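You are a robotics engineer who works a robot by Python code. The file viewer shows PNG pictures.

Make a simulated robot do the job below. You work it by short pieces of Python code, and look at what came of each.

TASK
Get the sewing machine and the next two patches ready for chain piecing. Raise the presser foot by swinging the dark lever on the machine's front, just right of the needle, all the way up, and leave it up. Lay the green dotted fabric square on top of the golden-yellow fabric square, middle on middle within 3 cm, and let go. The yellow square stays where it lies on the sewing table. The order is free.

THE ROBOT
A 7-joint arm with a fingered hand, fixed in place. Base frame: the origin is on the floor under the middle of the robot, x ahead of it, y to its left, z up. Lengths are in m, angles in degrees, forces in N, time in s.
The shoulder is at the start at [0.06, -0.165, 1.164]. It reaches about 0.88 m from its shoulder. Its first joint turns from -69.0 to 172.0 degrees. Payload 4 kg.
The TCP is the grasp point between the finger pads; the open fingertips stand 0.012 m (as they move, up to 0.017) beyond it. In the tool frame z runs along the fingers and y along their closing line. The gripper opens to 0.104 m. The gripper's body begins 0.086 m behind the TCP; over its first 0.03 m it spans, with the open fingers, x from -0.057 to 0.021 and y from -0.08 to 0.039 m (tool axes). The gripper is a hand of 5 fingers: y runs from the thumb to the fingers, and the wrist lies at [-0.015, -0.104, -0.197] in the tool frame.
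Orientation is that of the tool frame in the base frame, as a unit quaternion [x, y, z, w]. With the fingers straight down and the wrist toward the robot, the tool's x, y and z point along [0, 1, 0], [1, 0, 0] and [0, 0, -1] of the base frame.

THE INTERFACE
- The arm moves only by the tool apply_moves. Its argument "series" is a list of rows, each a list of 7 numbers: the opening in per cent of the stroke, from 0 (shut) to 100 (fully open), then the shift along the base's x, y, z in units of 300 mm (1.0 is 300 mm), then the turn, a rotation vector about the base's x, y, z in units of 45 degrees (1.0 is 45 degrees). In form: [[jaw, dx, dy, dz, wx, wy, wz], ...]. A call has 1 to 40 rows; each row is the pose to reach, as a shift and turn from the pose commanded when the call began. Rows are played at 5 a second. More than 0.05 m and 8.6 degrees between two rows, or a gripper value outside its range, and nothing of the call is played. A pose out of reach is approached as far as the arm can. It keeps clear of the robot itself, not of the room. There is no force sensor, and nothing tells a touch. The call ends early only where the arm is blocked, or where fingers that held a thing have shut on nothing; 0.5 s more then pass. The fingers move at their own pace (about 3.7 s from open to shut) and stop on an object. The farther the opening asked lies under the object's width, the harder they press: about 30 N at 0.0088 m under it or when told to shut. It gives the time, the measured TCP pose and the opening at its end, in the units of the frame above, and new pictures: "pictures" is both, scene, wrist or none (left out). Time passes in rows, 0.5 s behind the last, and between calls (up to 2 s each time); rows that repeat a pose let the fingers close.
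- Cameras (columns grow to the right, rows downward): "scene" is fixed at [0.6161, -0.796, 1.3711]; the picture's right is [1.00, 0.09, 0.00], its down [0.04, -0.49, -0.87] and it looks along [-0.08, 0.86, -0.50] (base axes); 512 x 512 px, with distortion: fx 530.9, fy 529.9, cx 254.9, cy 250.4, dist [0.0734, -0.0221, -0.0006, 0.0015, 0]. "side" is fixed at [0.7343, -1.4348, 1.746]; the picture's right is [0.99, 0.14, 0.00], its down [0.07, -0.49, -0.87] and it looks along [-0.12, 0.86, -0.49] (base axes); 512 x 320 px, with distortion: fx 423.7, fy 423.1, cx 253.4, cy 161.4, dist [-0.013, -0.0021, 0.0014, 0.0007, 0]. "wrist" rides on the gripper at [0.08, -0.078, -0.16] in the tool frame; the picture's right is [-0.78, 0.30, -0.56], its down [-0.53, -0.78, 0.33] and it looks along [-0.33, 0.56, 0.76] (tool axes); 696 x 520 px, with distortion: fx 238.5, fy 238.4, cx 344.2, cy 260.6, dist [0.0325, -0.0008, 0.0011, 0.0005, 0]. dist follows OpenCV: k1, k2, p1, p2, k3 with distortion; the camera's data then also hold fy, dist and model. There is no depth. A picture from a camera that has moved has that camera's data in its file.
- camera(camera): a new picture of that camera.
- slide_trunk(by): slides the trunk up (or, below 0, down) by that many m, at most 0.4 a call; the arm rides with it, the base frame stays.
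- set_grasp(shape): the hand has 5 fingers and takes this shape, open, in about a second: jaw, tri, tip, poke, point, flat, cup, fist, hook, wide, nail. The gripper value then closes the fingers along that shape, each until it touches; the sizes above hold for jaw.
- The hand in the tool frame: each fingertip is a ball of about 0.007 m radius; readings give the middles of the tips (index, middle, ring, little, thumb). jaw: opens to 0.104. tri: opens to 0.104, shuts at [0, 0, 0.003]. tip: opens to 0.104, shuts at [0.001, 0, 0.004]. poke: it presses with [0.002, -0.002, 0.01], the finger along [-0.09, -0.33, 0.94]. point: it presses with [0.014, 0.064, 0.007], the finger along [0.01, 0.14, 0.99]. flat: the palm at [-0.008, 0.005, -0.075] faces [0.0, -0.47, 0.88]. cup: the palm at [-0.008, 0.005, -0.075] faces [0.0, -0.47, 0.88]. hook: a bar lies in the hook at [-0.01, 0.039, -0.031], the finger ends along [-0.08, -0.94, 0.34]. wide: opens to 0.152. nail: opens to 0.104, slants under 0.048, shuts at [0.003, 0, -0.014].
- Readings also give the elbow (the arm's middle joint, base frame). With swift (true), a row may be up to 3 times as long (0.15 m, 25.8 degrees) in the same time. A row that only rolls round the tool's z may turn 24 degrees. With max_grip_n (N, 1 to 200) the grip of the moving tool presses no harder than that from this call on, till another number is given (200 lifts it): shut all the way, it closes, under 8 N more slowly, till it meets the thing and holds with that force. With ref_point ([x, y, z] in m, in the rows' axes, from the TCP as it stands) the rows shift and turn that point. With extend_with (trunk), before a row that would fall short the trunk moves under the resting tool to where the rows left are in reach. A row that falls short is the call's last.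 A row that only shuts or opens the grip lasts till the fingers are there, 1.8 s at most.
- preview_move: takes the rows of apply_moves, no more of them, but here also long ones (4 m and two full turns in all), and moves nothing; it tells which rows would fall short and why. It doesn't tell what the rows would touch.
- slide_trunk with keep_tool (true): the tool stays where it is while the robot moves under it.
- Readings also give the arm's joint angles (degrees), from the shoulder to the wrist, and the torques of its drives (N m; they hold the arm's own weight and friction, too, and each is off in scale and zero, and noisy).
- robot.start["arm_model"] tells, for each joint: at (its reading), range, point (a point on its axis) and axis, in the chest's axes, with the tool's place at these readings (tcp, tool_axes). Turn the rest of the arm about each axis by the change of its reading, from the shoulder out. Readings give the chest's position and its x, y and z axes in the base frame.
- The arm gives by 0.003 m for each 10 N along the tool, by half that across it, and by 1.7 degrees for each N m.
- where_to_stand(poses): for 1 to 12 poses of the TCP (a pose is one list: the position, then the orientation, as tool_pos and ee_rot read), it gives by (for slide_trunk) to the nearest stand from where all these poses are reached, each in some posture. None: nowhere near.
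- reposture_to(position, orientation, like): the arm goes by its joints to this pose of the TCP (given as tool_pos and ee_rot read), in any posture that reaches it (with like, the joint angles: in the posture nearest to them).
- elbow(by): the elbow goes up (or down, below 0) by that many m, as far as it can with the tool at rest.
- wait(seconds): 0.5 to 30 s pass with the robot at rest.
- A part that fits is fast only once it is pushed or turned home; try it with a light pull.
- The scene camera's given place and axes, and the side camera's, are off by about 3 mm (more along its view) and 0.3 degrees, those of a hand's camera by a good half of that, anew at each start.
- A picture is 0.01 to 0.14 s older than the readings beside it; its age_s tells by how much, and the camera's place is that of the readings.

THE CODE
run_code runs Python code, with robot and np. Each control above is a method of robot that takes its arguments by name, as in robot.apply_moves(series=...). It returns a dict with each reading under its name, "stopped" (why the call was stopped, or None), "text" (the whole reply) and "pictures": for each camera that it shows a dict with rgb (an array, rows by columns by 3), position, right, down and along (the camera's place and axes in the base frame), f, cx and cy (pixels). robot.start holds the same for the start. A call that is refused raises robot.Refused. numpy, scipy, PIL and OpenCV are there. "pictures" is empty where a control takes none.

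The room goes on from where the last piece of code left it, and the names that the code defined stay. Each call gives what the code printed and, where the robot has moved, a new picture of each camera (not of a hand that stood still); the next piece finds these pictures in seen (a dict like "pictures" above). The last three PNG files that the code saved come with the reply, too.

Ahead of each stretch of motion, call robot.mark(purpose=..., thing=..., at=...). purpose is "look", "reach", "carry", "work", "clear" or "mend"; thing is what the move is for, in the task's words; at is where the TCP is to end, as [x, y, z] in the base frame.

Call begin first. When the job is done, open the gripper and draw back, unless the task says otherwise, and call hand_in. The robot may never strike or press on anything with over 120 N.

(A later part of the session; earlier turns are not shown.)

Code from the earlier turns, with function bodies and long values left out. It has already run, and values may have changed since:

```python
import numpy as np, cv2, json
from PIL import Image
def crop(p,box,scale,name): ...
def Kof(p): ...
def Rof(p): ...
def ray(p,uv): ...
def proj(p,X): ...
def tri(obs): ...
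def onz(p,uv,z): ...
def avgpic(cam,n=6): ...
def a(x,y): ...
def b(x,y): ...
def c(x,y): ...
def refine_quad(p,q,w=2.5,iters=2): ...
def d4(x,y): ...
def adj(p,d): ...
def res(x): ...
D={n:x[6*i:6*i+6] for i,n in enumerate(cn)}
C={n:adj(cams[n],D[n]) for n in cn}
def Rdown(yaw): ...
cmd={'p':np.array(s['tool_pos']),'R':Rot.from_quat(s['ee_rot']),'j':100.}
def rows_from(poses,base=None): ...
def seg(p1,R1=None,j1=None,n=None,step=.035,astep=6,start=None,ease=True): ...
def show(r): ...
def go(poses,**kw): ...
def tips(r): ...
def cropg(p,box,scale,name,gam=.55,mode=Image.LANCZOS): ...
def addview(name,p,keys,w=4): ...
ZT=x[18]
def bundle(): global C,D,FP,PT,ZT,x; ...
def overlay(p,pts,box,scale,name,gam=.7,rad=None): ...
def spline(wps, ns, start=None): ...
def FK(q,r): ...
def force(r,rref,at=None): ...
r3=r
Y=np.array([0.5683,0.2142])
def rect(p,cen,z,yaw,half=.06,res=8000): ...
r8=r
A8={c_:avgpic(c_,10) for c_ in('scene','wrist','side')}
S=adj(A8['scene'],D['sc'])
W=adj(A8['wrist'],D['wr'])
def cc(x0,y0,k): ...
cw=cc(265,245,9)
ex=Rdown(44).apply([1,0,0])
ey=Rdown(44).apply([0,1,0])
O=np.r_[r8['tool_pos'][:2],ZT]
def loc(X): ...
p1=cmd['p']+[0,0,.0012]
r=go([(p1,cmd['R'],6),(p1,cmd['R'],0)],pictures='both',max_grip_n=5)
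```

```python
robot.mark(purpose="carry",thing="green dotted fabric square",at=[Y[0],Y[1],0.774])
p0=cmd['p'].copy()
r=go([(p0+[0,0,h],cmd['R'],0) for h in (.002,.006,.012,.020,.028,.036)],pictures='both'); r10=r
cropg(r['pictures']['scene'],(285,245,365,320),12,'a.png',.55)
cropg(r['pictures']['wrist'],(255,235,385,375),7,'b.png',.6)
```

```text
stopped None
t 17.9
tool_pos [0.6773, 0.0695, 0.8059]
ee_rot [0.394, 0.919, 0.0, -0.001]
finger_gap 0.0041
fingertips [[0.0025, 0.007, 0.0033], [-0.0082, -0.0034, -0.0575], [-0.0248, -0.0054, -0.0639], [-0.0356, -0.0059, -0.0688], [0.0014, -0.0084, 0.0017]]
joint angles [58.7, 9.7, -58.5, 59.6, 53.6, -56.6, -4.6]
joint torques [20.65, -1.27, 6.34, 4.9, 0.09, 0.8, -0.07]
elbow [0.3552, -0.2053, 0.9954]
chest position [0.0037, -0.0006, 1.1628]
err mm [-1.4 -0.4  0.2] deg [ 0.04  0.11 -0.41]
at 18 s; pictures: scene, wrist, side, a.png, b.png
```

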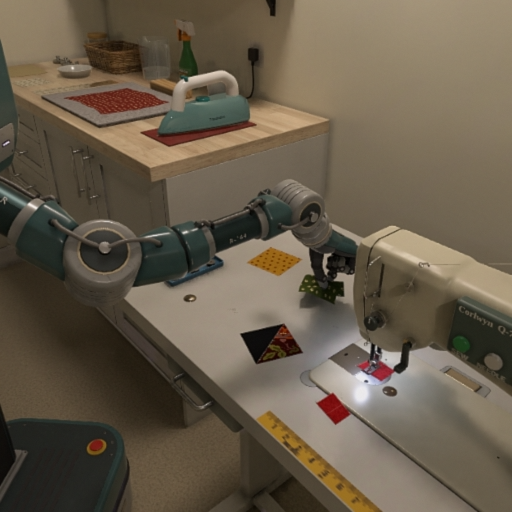

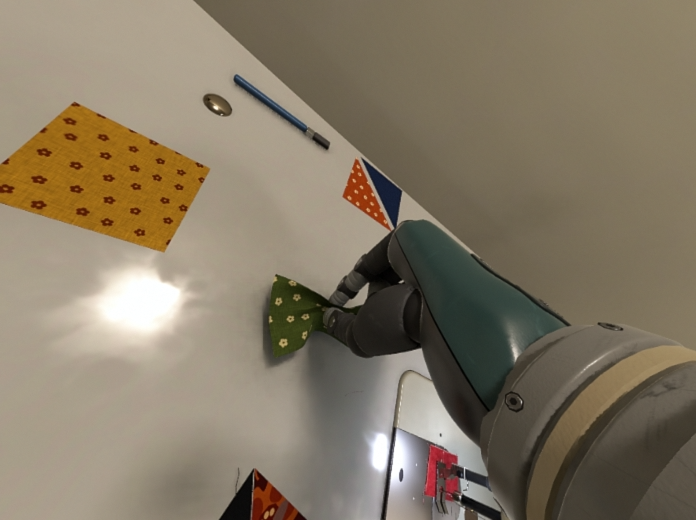

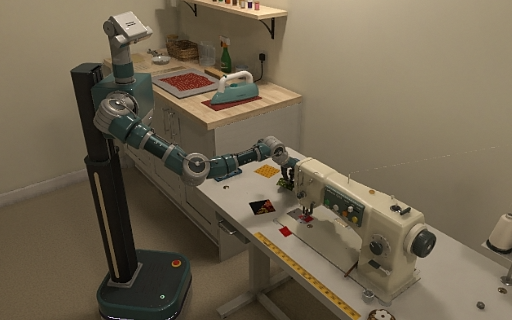

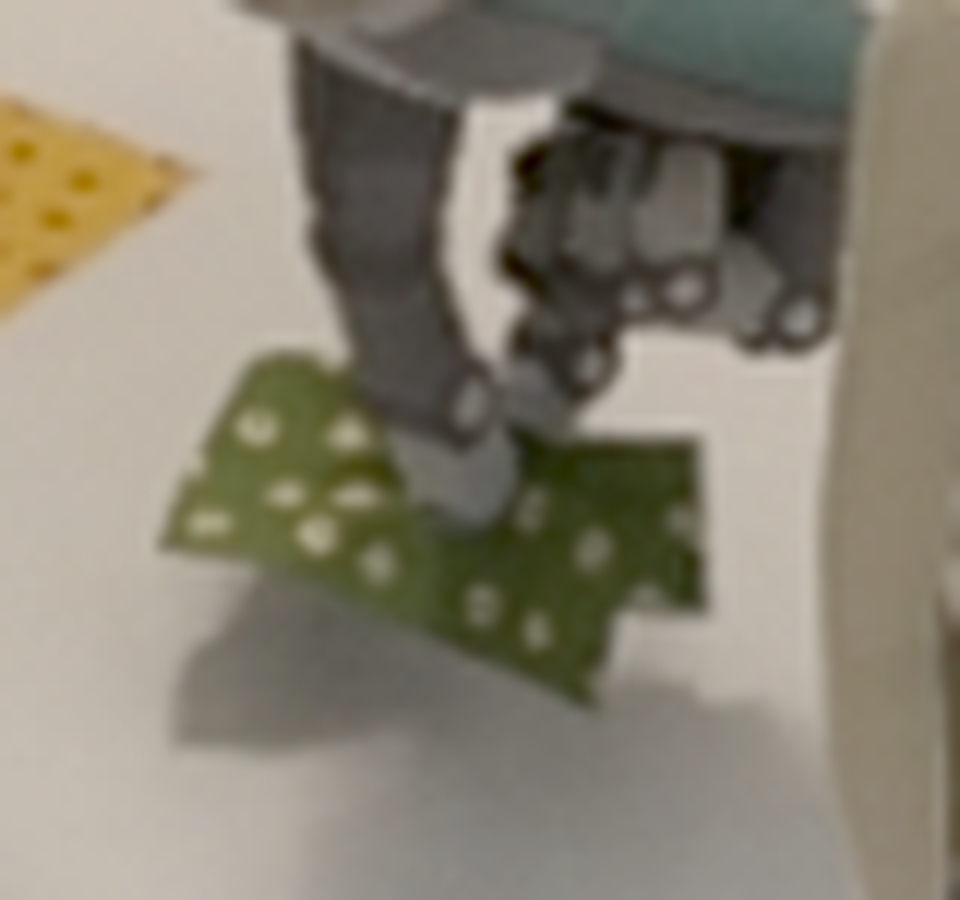

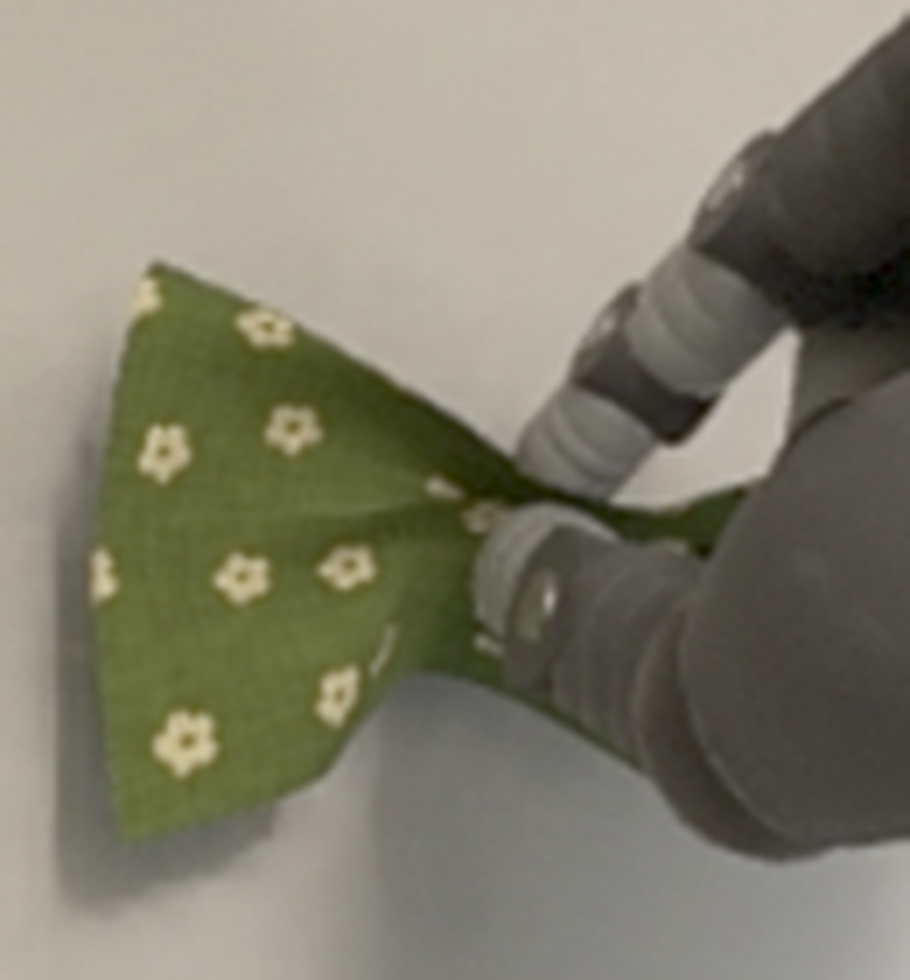

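```python
A10={c_:avgpic(c_,4) for c_ in('scene','wrist','side')}
S=adj(A10['scene'],D['sc']); W=adj(A10['wrist'],D['wr'])
cs=cc(285,245,12); cw=cc(255,235,7); O=np.r_[r10['tool_pos'][:2],ZT]
for n,s_,w_ in [('NL',(158,548),(122,845)),('f',(208,522),(186,741)),('f',(256,427),(163,452)),('f',(349,432),(293,429)),('f',(318,535),(338,695)),('f',(286,492),(242,577))]:
    X,e=tri([(S,cs(s_)),(W,cw(w_))]); print(n,loc(X),e)
def onplane(p,uv,P0,n):
    o,d=ray(p,uv); return o+d*((P0-o)@n)/(d@n)
for n,s_ in [('NR',(600,714)),('FR',(708,612)),('crestR',(702,438))]:
    print(n,[loc(onplane(S,cs(s_),O+ex*xx,ex)).tolist() for xx in(-.026,-.032,-.038,-.044)])
cropg(A10['side'],(268,165,308,205),20,'a.png',.55)
cropg(A10['wrist'],(255,235,385,375),7,'b.png',.6)
```

```text
NL [ 28.1 -50.1  31.7] [array([-0.2,  0.1]), array([ 0.5, -0.3])]
f [ 27.1 -39.6  32.9] [array([ 0., -0.]), array([-0.,  0.])]
f [ 42.8 -14.3  32.8] [array([-0.1,  0. ]), array([ 0.2, -0.1])]
f [31.  -4.9 33.8] [array([-0.2,  0.1]), array([ 0.5, -0.4])]
f [ 13.6 -28.4  32.7] [array([-0.1,  0. ]), array([ 0.2, -0.2])]
f [ 28.2 -21.3  30.4] [array([-0.1,  0. ]), array([ 0.3, -0.2])]
NR [[-26.0, -2.2, 8.0], [-32.0, -9.1, 14.6], [-38.0, -16.1, 21.1], [-44.0, -23.1, 27.6]]
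FR [[-26.0, 21.8, 17.5], [-32.0, 14.5, 23.9], [-38.0, 7.3, 30.3], [-44.0, 0.1, 36.8]]
crestR [[-26.0, 16.1, 53.5], [-32.0, 8.9, 59.5], [-38.0, 1.8, 65.6], [-44.0, -5.4, 71.6]]
at 22 s; pictures: a.png, b.png
```

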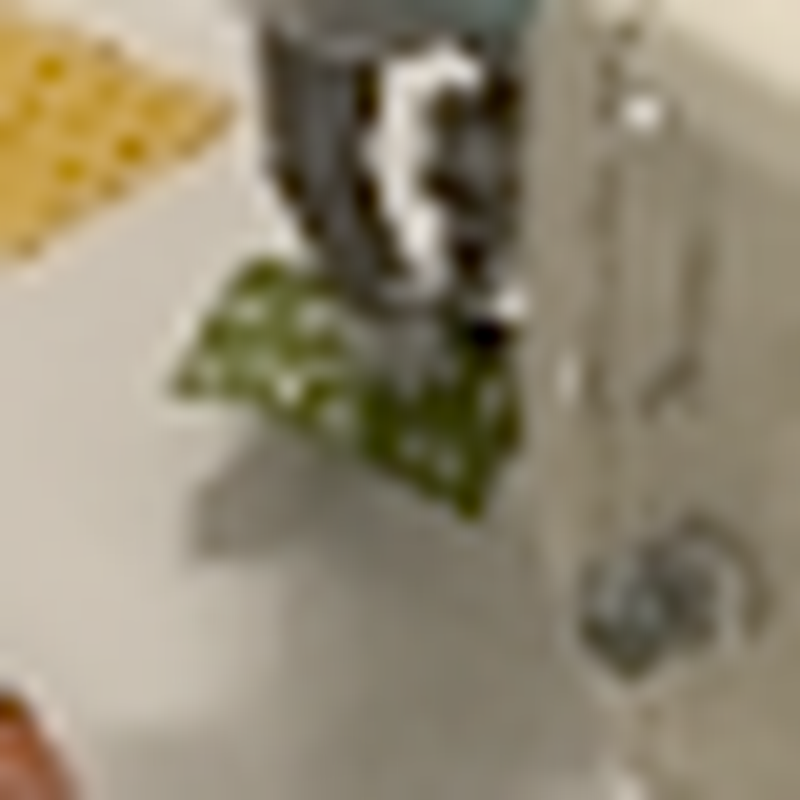

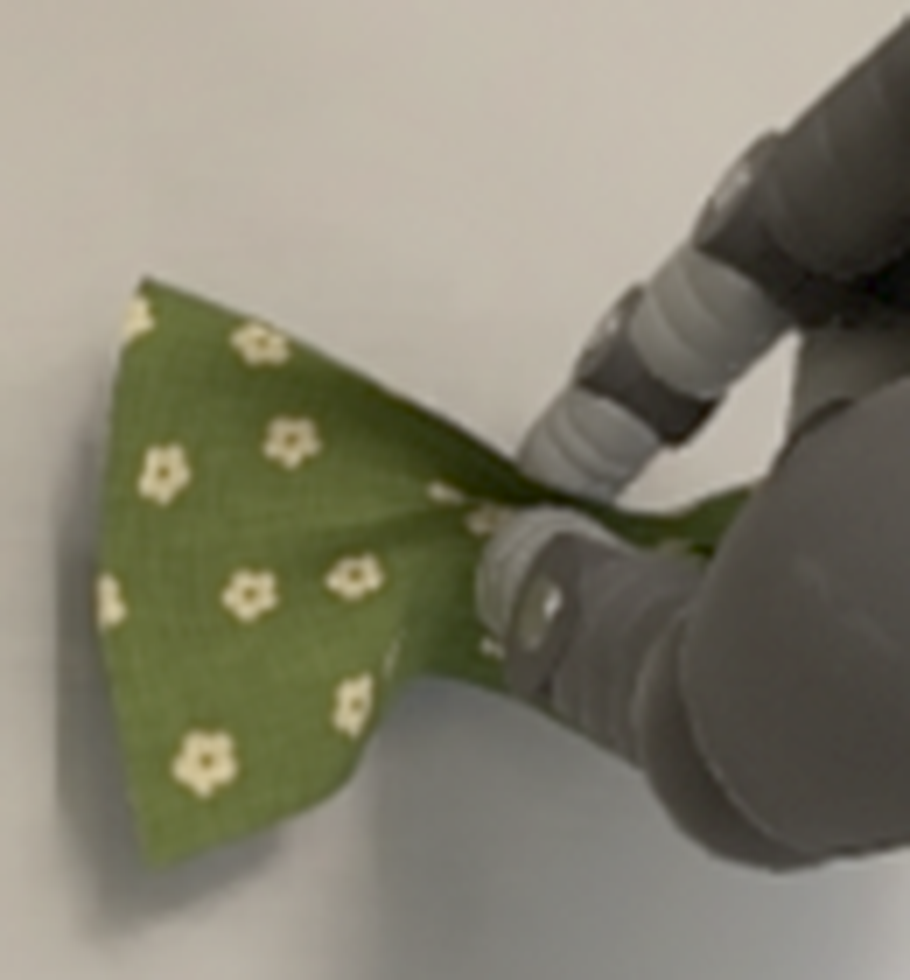

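```python
Ry=Rdown(56); ex=Ry.apply([1,0,0]); ey=Ry.apply([0,1,0])
def Yp(x_,y_,z_): return np.r_[Y,0]+ex*x_+ey*y_+[0,-.0005,z_]
p0=cmd['p'].copy()
ps=spline([(p0+[-.008,.012,.017],Rdown(45),0),(Yp(-.02,.026,.826),Rdown(55),0),(Yp(-.008,.028,.803),Ry,0),(Yp(-.008,.018,.788),Ry,0),(Yp(-.008,.010,.780),Ry,0)],[3,7,3,3,3])
r=go(ps,pictures='both'); r11=r
cropg(r['pictures']['scene'],(235,215,315,290),12,'a.png',.55)
cropg(r['pictures']['wrist'],(235,225,395,385),6,'b.png',.6)
```

```text
stopped None
t 28.2
tool_pos [0.5802, 0.2179, 0.7798]
ee_rot [0.293, 0.956, -0.002, 0.0]
finger_gap 0.0054
fingertips [[0.0007, 0.0061, 0.0031], [-0.0082, -0.0034, -0.0575], [-0.0248, -0.0054, -0.0639], [-0.0356, -0.0059, -0.0688], [-0.0005, -0.0081, 0.0021]]
joint angles [64.0, 0.6, -82.0, 63.4, 58.1, -48.3, 8.3]
joint torques [18.59, -2.62, 7.21, 3.95, -0.18, 0.73, 0.0]
elbow [0.3676, -0.1508, 1.0186]
chest position [0.0042, -0.0002, 1.1645]
err mm [-0.3  0.4 -0.2] deg [-0.22  0.07 -0.08]
at 28 s; pictures: scene, wrist, side, a.png, b.png
```

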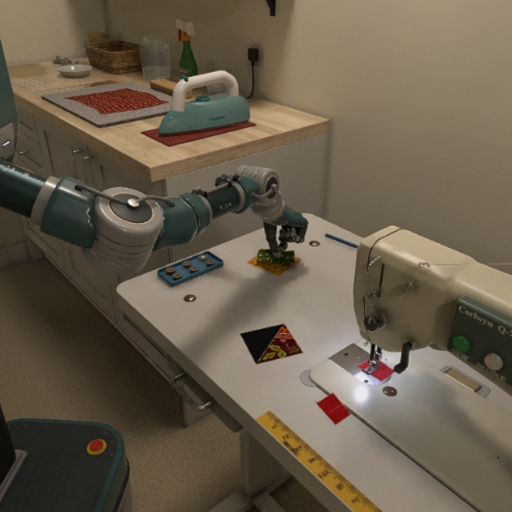

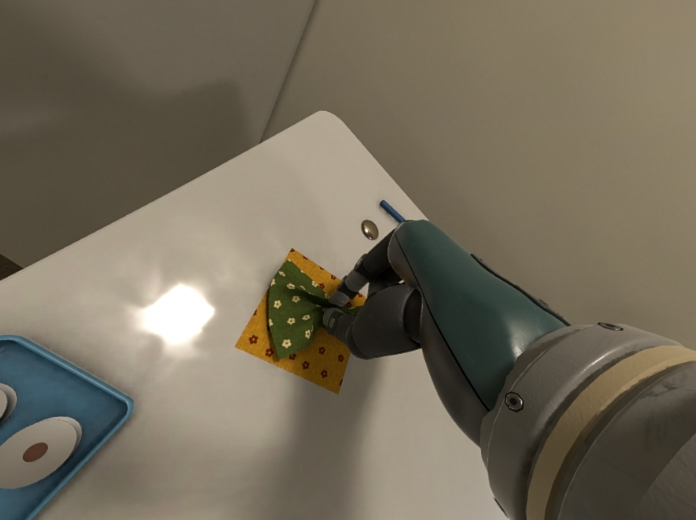

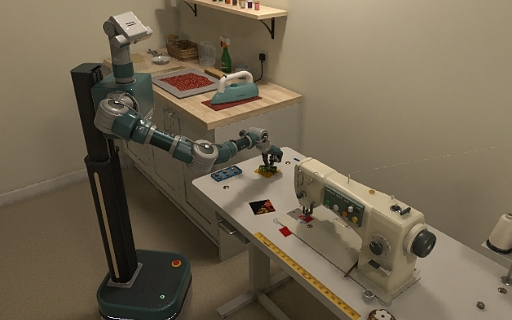

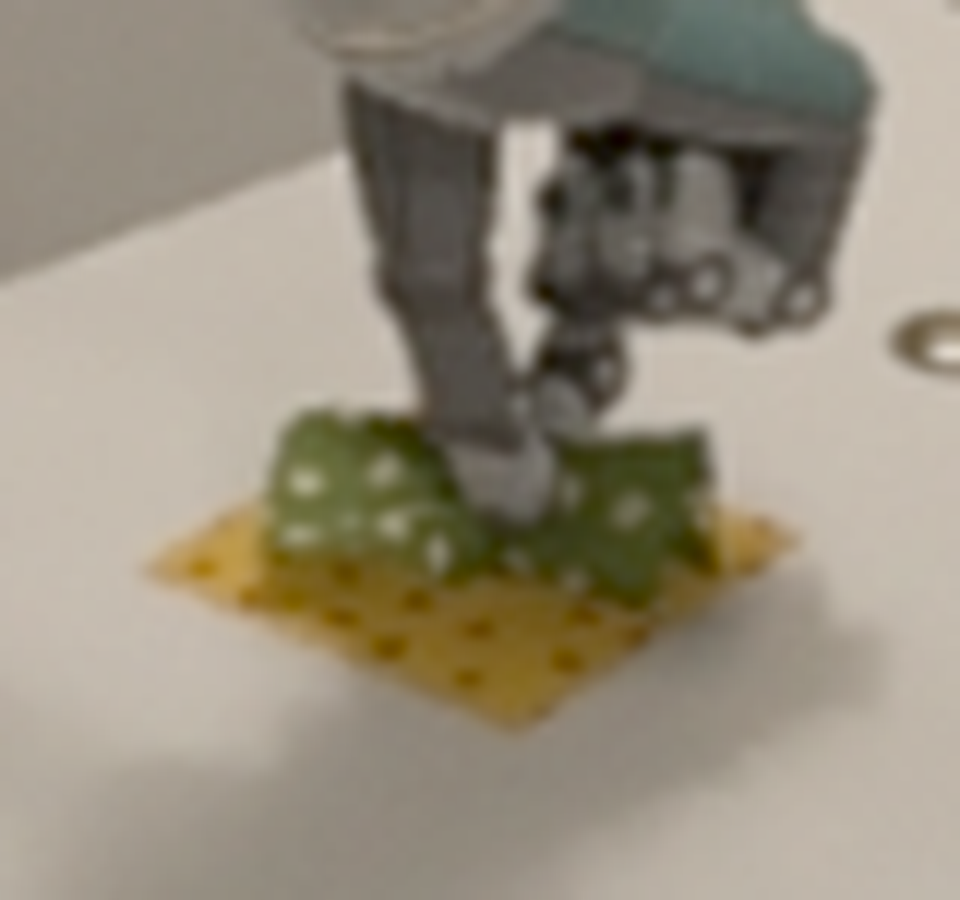

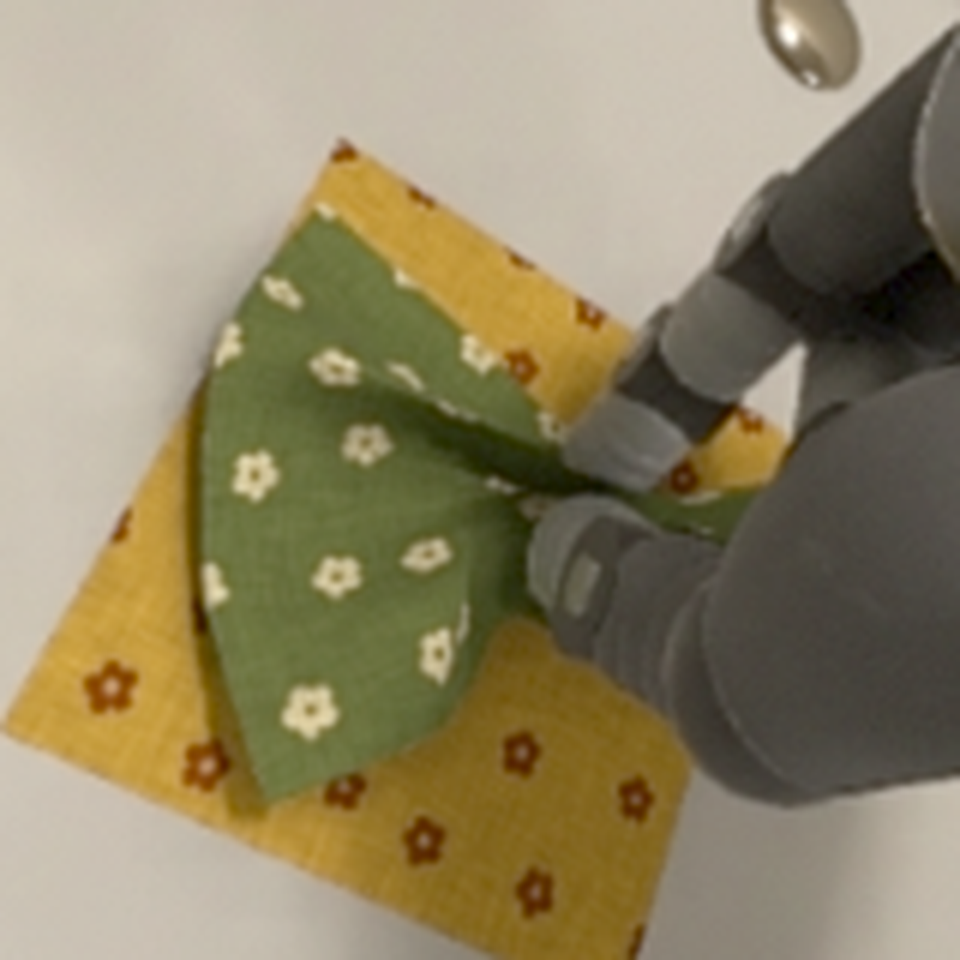

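```python
robot.mark(purpose="clear",thing="green dotted fabric square",at=list(Yp(-.008,.012,.80)))
ps=[(Yp(-.008,.012,.784),Ry,0),(Yp(-.008,.013,.787),Ry,10),(Yp(-.008,.013,.788),Ry,20),(Yp(-.008,.012,.789),Ry,30),(Yp(-.008,.011,.791),Ry,38),(Yp(-.008,.010,.795),Ry,40),(Yp(-.008,.010,.80),Ry,40)]
r=go(ps,pictures='both'); r12=r
A12={c_:avgpic(c_,4) for c_ in('scene','wrist','side')}
cropg(A12['scene'],(235,215,315,290),12,'a.png',.55)
cropg(A12['wrist'],(230,235,390,395),6,'b.png',.6)
```

```text
stopped None
t 30.5
tool_pos [0.5801, 0.2182, 0.8004]
ee_rot [0.293, 0.956, -0.002, 0.0]
finger_gap 0.0399
fingertips [[-0.0004, 0.028, 0.0042], [-0.0074, -0.005, -0.0469], [-0.0256, -0.0065, -0.0547], [-0.0364, -0.0081, -0.0623], [-0.0002, -0.0293, 0.0034]]
joint angles [65.3, 1.2, -81.1, 65.7, 58.3, -50.5, 9.4]
joint torques [18.67, -2.51, 7.5, 3.79, -0.16, 0.79, -0.01]
elbow [0.3735, -0.1516, 1.0245]
chest position [0.0042, -0.0001, 1.1645]
err mm [-0.4  0.7  0.4] deg [-0.22  0.07 -0.08]
at 31 s; pictures: scene, wrist, side, a.png, b.png
```

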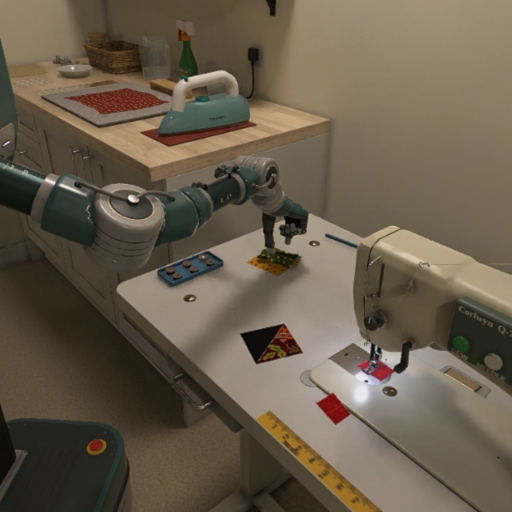

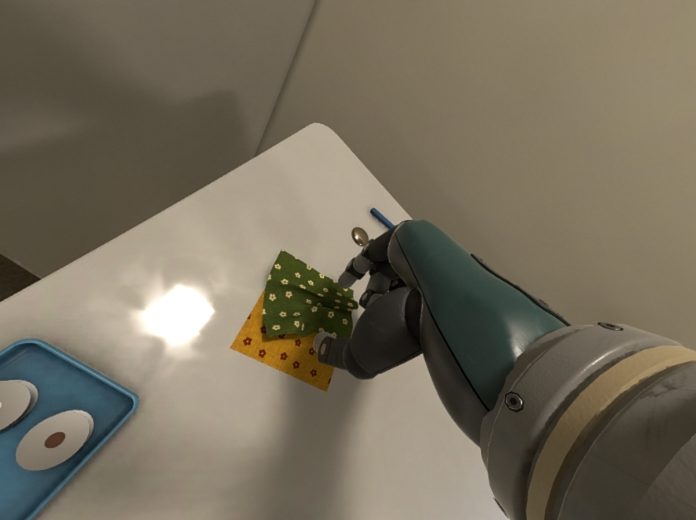

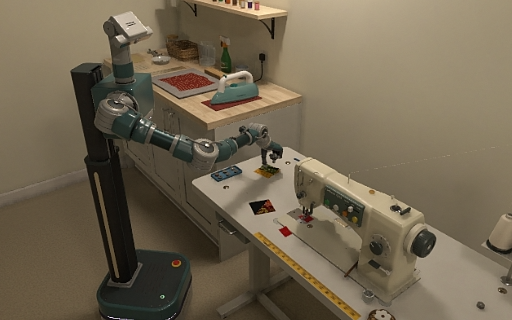

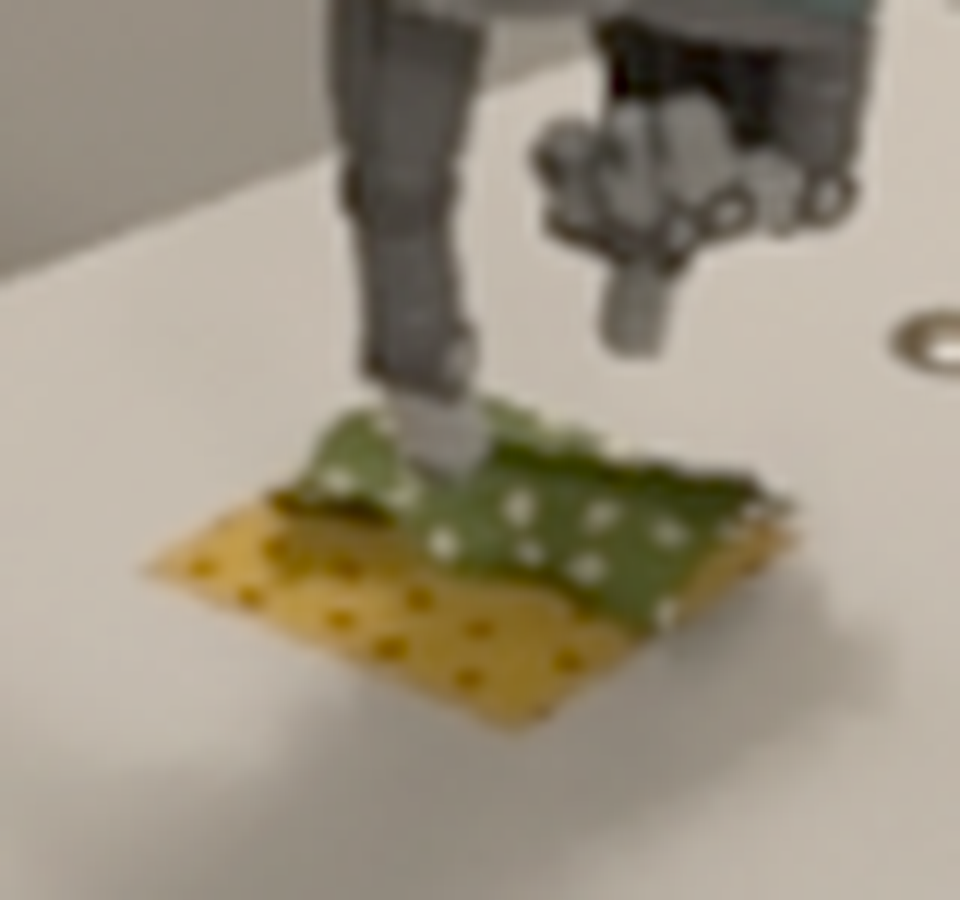

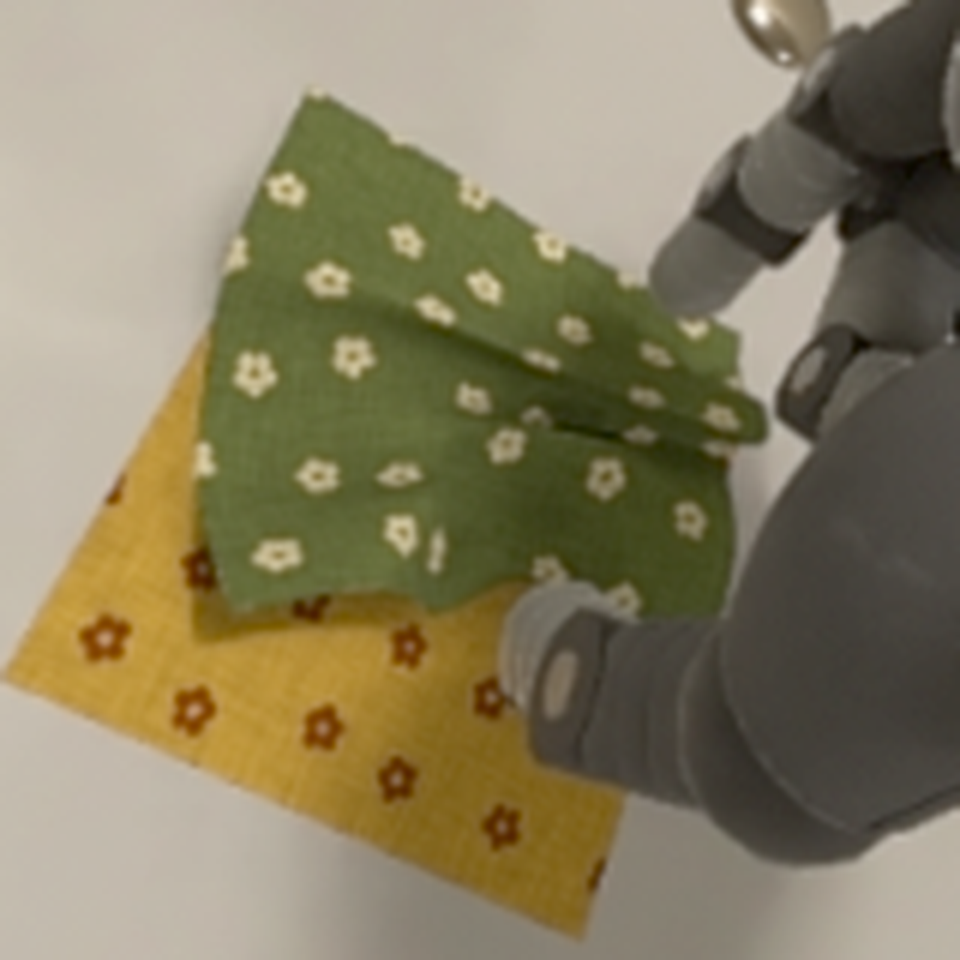

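```python
S=adj(A12['scene'],D['sc']); W=adj(A12['wrist'],D['wr'])
cs=cc(235,215,12); cw=cc(230,235,6); O=np.r_[Y,ZT]
for n,s_,w_ in [('NL',(268,497),(232,612)),('f16',(335,482),(278,555)),('f17',(400,495),(401,534)),('f23',(443,543),(436,551)),('f11',(517,508),(506,444)),('f13',(599,515),(606,478)),('f20',(668,531),(690,520)),('f18',(528,551),(550,570)),('f19',(587,568),(622,600)),('crestR',(755,480),(768,430)),('FR',(800,508),(738,330)),('FL',(490,396),(312,90)),('f21',(555,437),(474,192))]:
    X,e=tri([(S,cs(s_)),(W,cw(w_))]); print(n,loc(X),e)
for n,w_ in [('FL',(312,90)),('FR',(738,330)),('yNL',(0,678)),('yNR',(582,941)),('e',(430,615))]: print(n,loc(onz(W,cw(w_),ZT+.001)))
print('NR',loc(onz(S,cs((648,636)),ZT+.001)))
im=np.hstack([rect(W,Y,ZT+.002,56,half=.075,res=5000),rect(S,Y,ZT+.002,56,half=.075,res=5000)]).copy()
for k in (0,750):
    cv2.rectangle(im,(k+375-222,375-222),(k+375+222,375+222),(255,0,0),1); cv2.circle(im,(k+375,375),3,(255,0,0),-1)
Image.fromarray(im).save('a.png')
```

```text
NL [ 26.8 -28.7  14.9] [array([-0.1,  0. ]), array([ 0.2, -0.1])]
f16 [ 22.7 -17.8  13.5] [array([-1.1,  0.5]), array([ 3.2, -1.5])]
f17 [ 10.2 -10.1  13.2] [array([ 0.1, -0. ]), array([-0.2,  0.1])]
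f23 [ 1.7 -7.7  5.1] [array([ 0.2, -0.1]), array([-0.5,  0.2])]
f11 [-1.6 11.2  5.4] [array([ 0.3, -0.2]), array([-0.8,  0.5])]
f13 [-18.2  13.5   8.9] [array([ 0.2, -0.1]), array([-0.4,  0.2])]
f20 [-33.6  13.6  11.1] [array([ 0.1, -0.1]), array([-0.3,  0.2])]
f18 [-14.9  -3.4   7.9] [array([ 0.3, -0.2]), array([-0.8,  0.4])]
f19 [-27.6  -2.4   8.7] [array([ 0.3, -0.2]), array([-0.8,  0.5])]
crestR [-39.7  32.1  15.9] [array([ 0.1, -0.1]), array([-0.3,  0.2])]
FR [-36.6  53.6  -0.3] [array([ 0.5, -0.4]), array([-1.1,  0.7])]
FL [ 45.9  59.6 -11.8] [array([-1.3,  0.8]), array([ 3.3, -1.5])]
f21 [18.  50.2 -3.6] [array([ 0.5, -0.3]), array([-1.2,  0.7])]
FL [49.5 48.7  1. ]
FR [-37.   54.4   1. ]
yNL [ 45.5 -44.1   1. ]
yNR [-43.7 -44.7   1. ]
e [ -3.1 -14.6   1. ]
NR [-42.9  -5.3   1. ]
at 31 s; pictures: a.png
```

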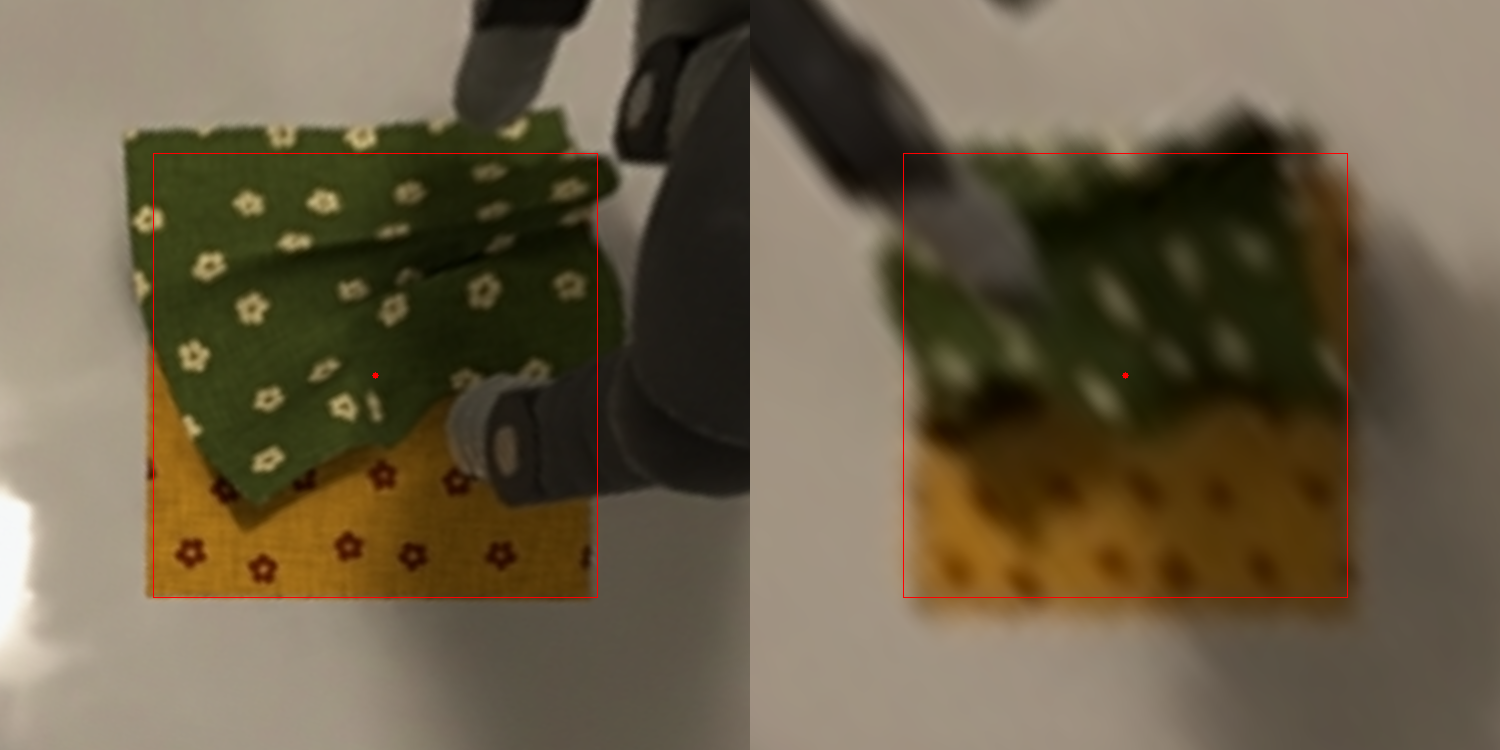

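```python
robot.mark(purpose="work",thing="green dotted fabric square",at=list(Yp(-.015,.007,.772)))
ps=spline([(Yp(-.015,.019,.790),Ry,22),(Yp(-.015,.020,.777),Ry,21),(Yp(-.015,.020,.7715),Ry,21)],[4,3,2])
r=go(ps,pictures='both'); r13=r
print(force(r,r12)); print([loc(t) for t in tips(r)[[0,4]]])
cropg(r['pictures']['scene'],(235,215,315,290),12,'a.png',.55)
cropg(r['pictures']['wrist'],(230,235,390,395),6,'b.png',.6)
```

```text
stopped None
t 32.8
tool_pos [0.5917, 0.2219, 0.7703]
ee_rot [0.293, 0.956, -0.002, 0.0]
finger_gap 0.019
fingertips [[0.001, 0.012, 0.002], [-0.0069, -0.0044, -0.0527], [-0.0255, -0.0069, -0.0611], [-0.036, -0.0071, -0.0663], [-0.0002, -0.0127, 0.0017]]
joint angles [63.3, -1.7, -81.0, 58.0, 59.5, -47.0, 4.3]
joint torques [18.56, -3.19, 6.49, 3.78, -0.01, 0.53, -0.04]
elbow [0.3653, -0.1362, 1.0148]
chest position [0.004, -0.0002, 1.1646]
err mm [-0.2  0.  -1.2] deg [-0.22  0.07 -0.08]
(array([1.1, 0.2, 1. ]), array([-0.11, -0.68, -1.01, -0.01,  0.15, -0.26, -0.03]))
[array([-14.1,  31.5,   9.9]), array([-15.3,   6.8,  10.3])]
at 33 s; pictures: scene, wrist, side, a.png, b.png
```

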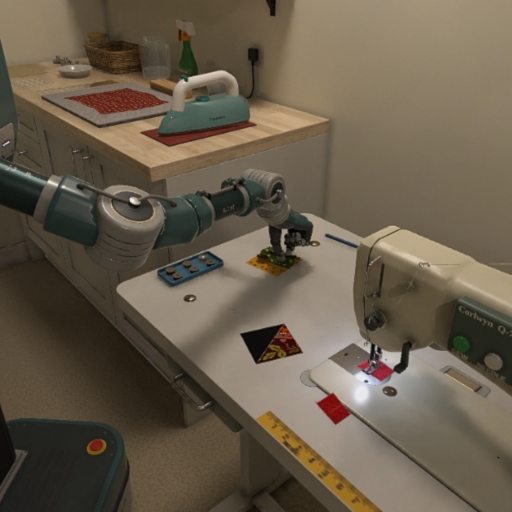

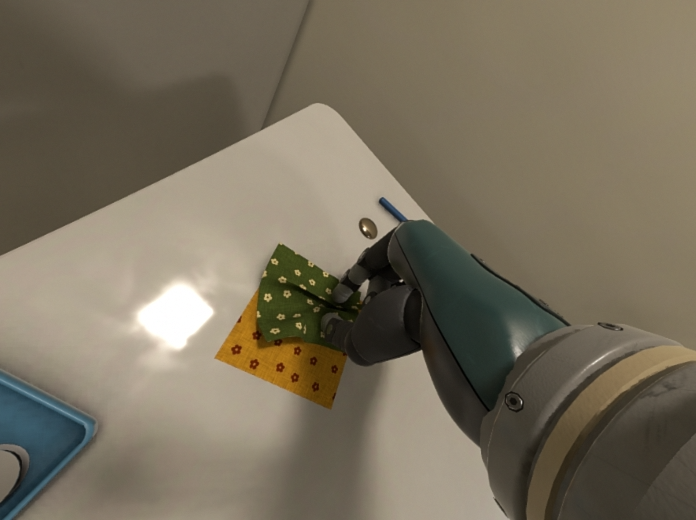

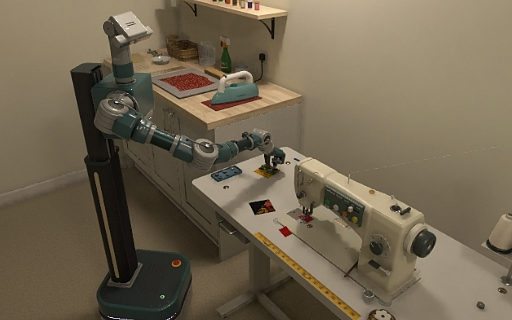

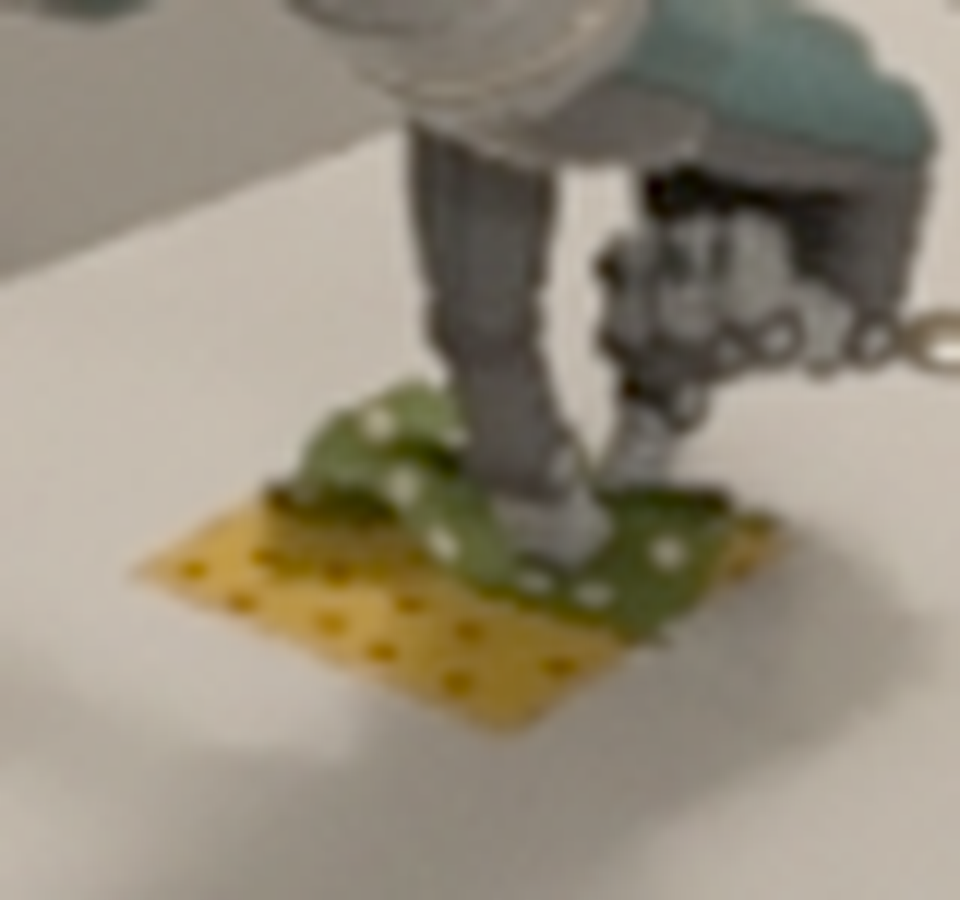

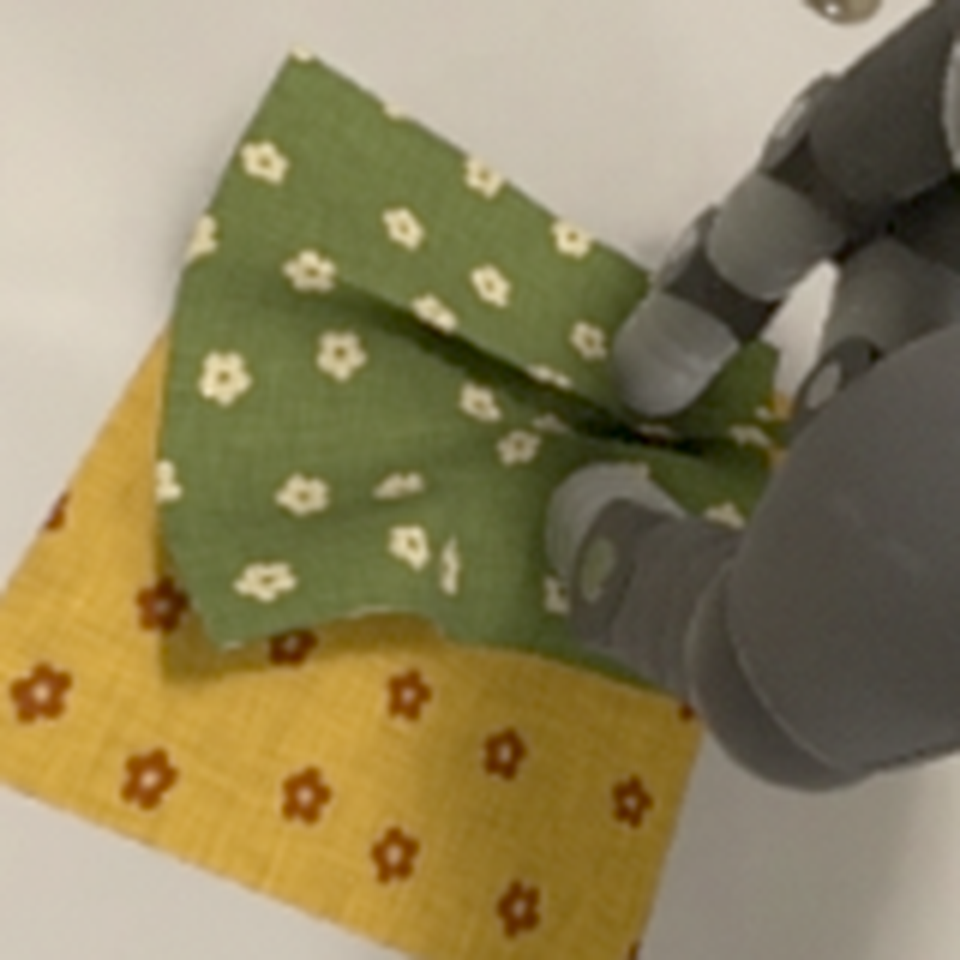

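```python
ps=[(Yp(-.015,y_,.7713),Ry,j_) for y_,j_ in [(.016,25),(.0125,29),(.010,33),(.008,37),(.006,41)]]
r=go(ps,pictures='both'); r14=r
print(force(r,r12)); print([loc(t) for t in tips(r)[[0,4]]])
cropg(r['pictures']['scene'],(235,215,315,290),12,'a.png',.55)
cropg(r['pictures']['wrist'],(215,225,395,415),5,'b.png',.6)
```

```text
stopped None
t 34.4
tool_pos [0.5823, 0.2094, 0.7718]
ee_rot [0.293, 0.956, -0.002, 0.0]
finger_gap 0.0492
fingertips [[-0.0003, 0.0315, 0.0042], [-0.0092, -0.0024, -0.0473], [-0.0246, -0.0072, -0.0563], [-0.0362, -0.0097, -0.0621], [0.0005, -0.0331, 0.0033]]
joint angles [62.8, 1.4, -81.2, 63.0, 57.9, -47.8, 6.6]
joint torques [18.0, -2.96, 6.93, 3.49, -0.01, 0.61, -0.08]
elbow [0.3659, -0.1538, 1.0083]
chest position [0.004, -0.0003, 1.1645]
err mm [-1.8 -0.9  0.5] deg [-0.22  0.07 -0.08]
(array([ 0.6, -0.1,  1.3]), array([-0.67, -0.45, -0.57, -0.3 ,  0.15, -0.18, -0.07]))
[array([-14.6,  35.3,   9.1]), array([-13.7, -29.3,  10.3])]
at 35 s; pictures: scene, wrist, side, a.png, b.png
```

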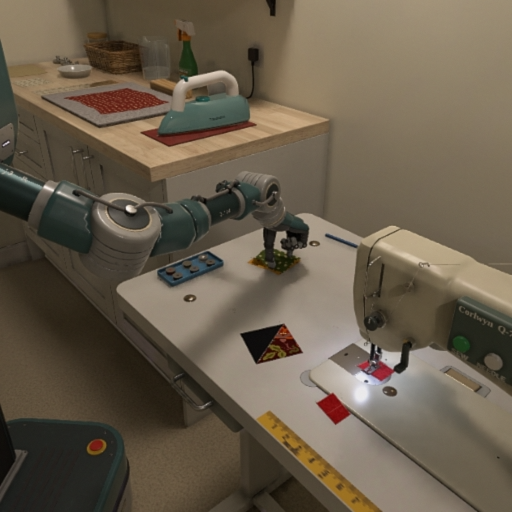

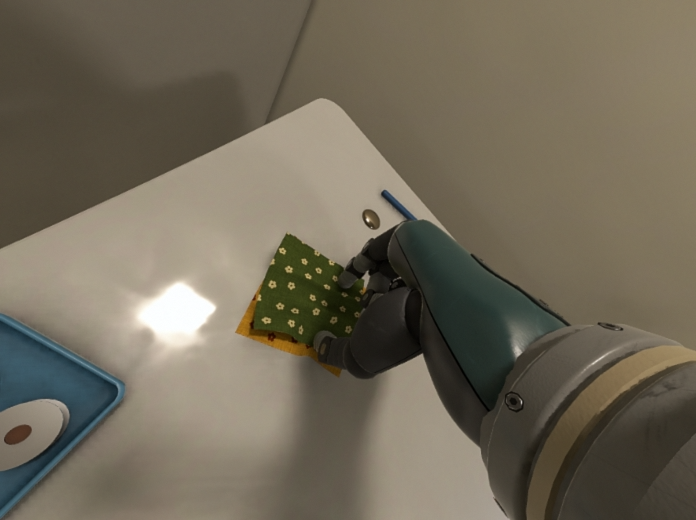

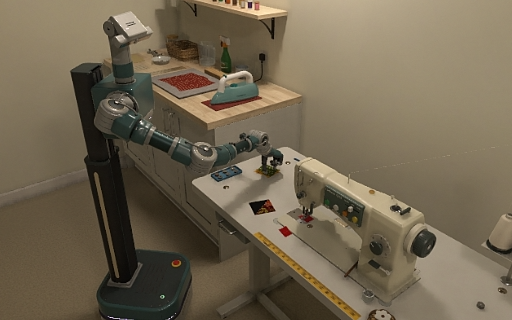

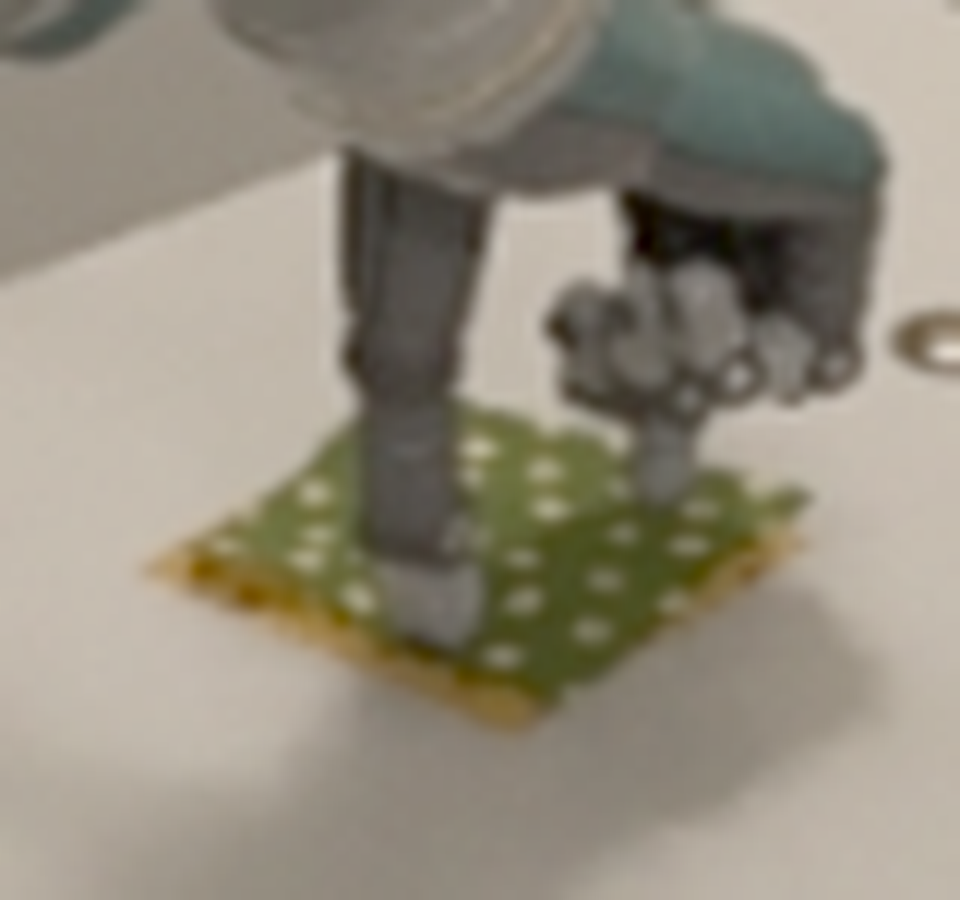

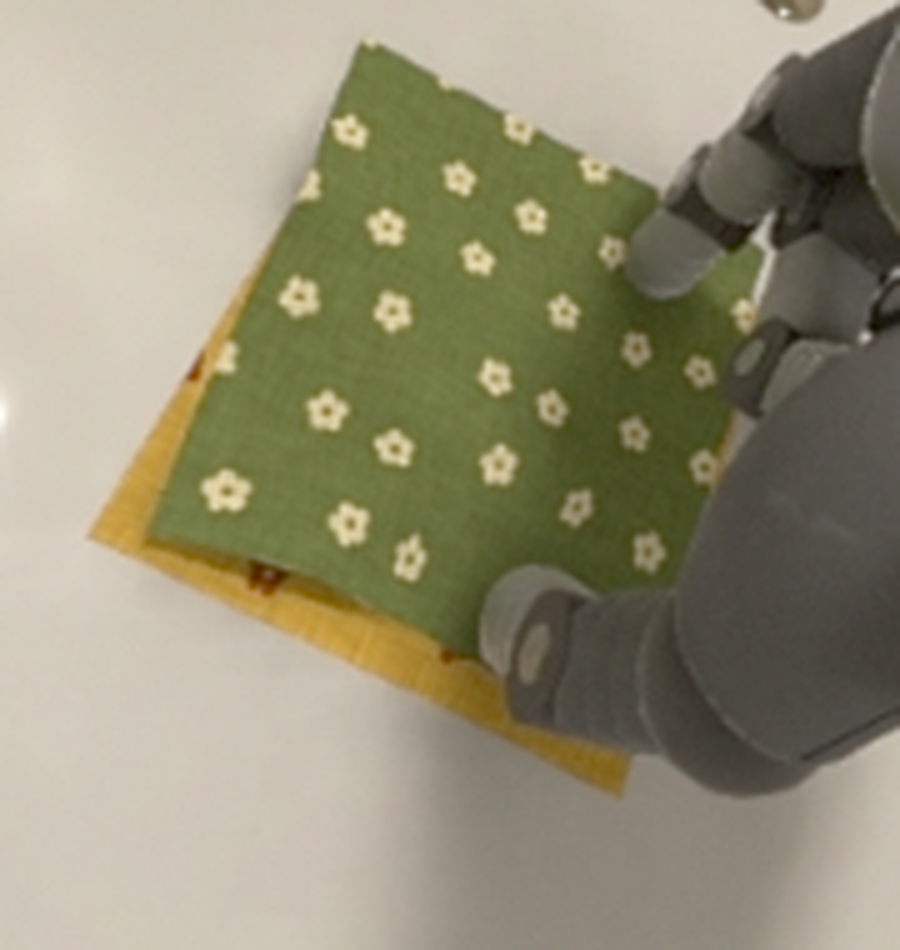

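```python
robot.mark(purpose="clear",thing="green dotted fabric square",at=[0.572,0.15,0.865])
p0=cmd['p'].copy()
ps=spline([(p0+[0,0,.018],Ry,41),([.578,.195,.83],Rdown(54),55),([.572,.15,.865],Rdown(50),75)],[2,2,3])
r=go(ps); r15=r
A15={c_:avgpic(c_,4) for c_ in('scene','wrist','side')}
S=adj(A15['scene'],D['sc']); W=adj(A15['wrist'],D['wr'])
im=np.hstack([rect(W,Y,ZT+.002,56,half=.075,res=5000),rect(S,Y,ZT+.002,56,half=.075,res=5000)]).copy()
for k in (0,750):
    cv2.rectangle(im,(k+375-222,375-222),(k+375+222,375+222),(255,0,0),1); cv2.circle(im,(k+375,375),3,(255,0,0),-1)
Image.fromarray(im).save('b.png')
cropg(A15['scene'],(235,225,315,290),12,'a.png',.6)
U=np.array([1,-1,0])/2**.5; V=np.array([1,1,0])/2**.5; Z=np.array([0,0,1.])
def m(X): X=np.array(X); return np.stack([X@U,X@V,X@Z],-1).round(4)
def M(u,v,z): return u*U+v*V+z*Z
c1=cc(385,332,20); c2=cc(255,110,12)
for n,s_,w_ in [('top',(430,245),(503,340)),('tabend',(235,765),(467,555)),('bend',(365,660),(452,490))]:
    X,e=tri([(C['sc'],c1(s_)),(C['wr'],c2(w_))]); print(n,X.round(4),m(X),e)
print({k:m(v).tolist() for k,v in FP.items()})
```

```text
stopped None
t 36.9
tool_pos [0.5705, 0.1488, 0.8622]
ee_rot [0.342, 0.94, -0.002, -0.001]
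finger_gap 0.0783
fingertips [[-0.0001, 0.0454, 0.0035], [-0.009, -0.004, -0.0474], [-0.0246, -0.0072, -0.0563], [-0.036, -0.0093, -0.0618], [-0.0002, -0.047, 0.0025]]
joint angles [69.2, 13.9, -78.7, 84.3, 56.8, -58.7, 20.7]
joint torques [19.01, -0.87, 8.53, 3.51, -0.14, 0.8, -0.01]
elbow [0.3764, -0.2261, 1.0465]
chest position [0.0043, -0.0005, 1.1647]
err mm [-1.5 -1.2 -2.8] deg [-0.18  0.19  0.01]
top [ 0.7684 -0.2196  0.8992] [0.6986 0.3881 0.8992] [array([ 0., -0.]), array([-0.,  0.])]
tabend [ 0.7578 -0.2333  0.8641] [0.7008 0.3709 0.8641] [array([-0.1,  0.2]), array([ 0. , -0.1])]
bend [ 0.7674 -0.2244  0.8661] [0.7013 0.384  0.8661] [array([-0.2,  0.3]), array([ 0. , -0.2])]
{'screw': [0.6623, 0.4255, 0.7619], 'greenbtn': [0.774, 0.3765, 0.954], 'tension': [0.6494, 0.3718, 0.9127], 'ruler': [0.5723, 0.2562, 0.7599], 'hole': [0.5622, 0.437, 0.7621], 'hole2': [0.6259, 0.4133, 0.7628], 'needlebtn': [0.8139, 0.3749, 0.9549], 'oil': [0.8791, 0.4603, 1.0142], 'rulerend': [1.0498, 0.2583, 0.7587]}
at 37 s; pictures: scene, wrist, side, b.png, a.png
```

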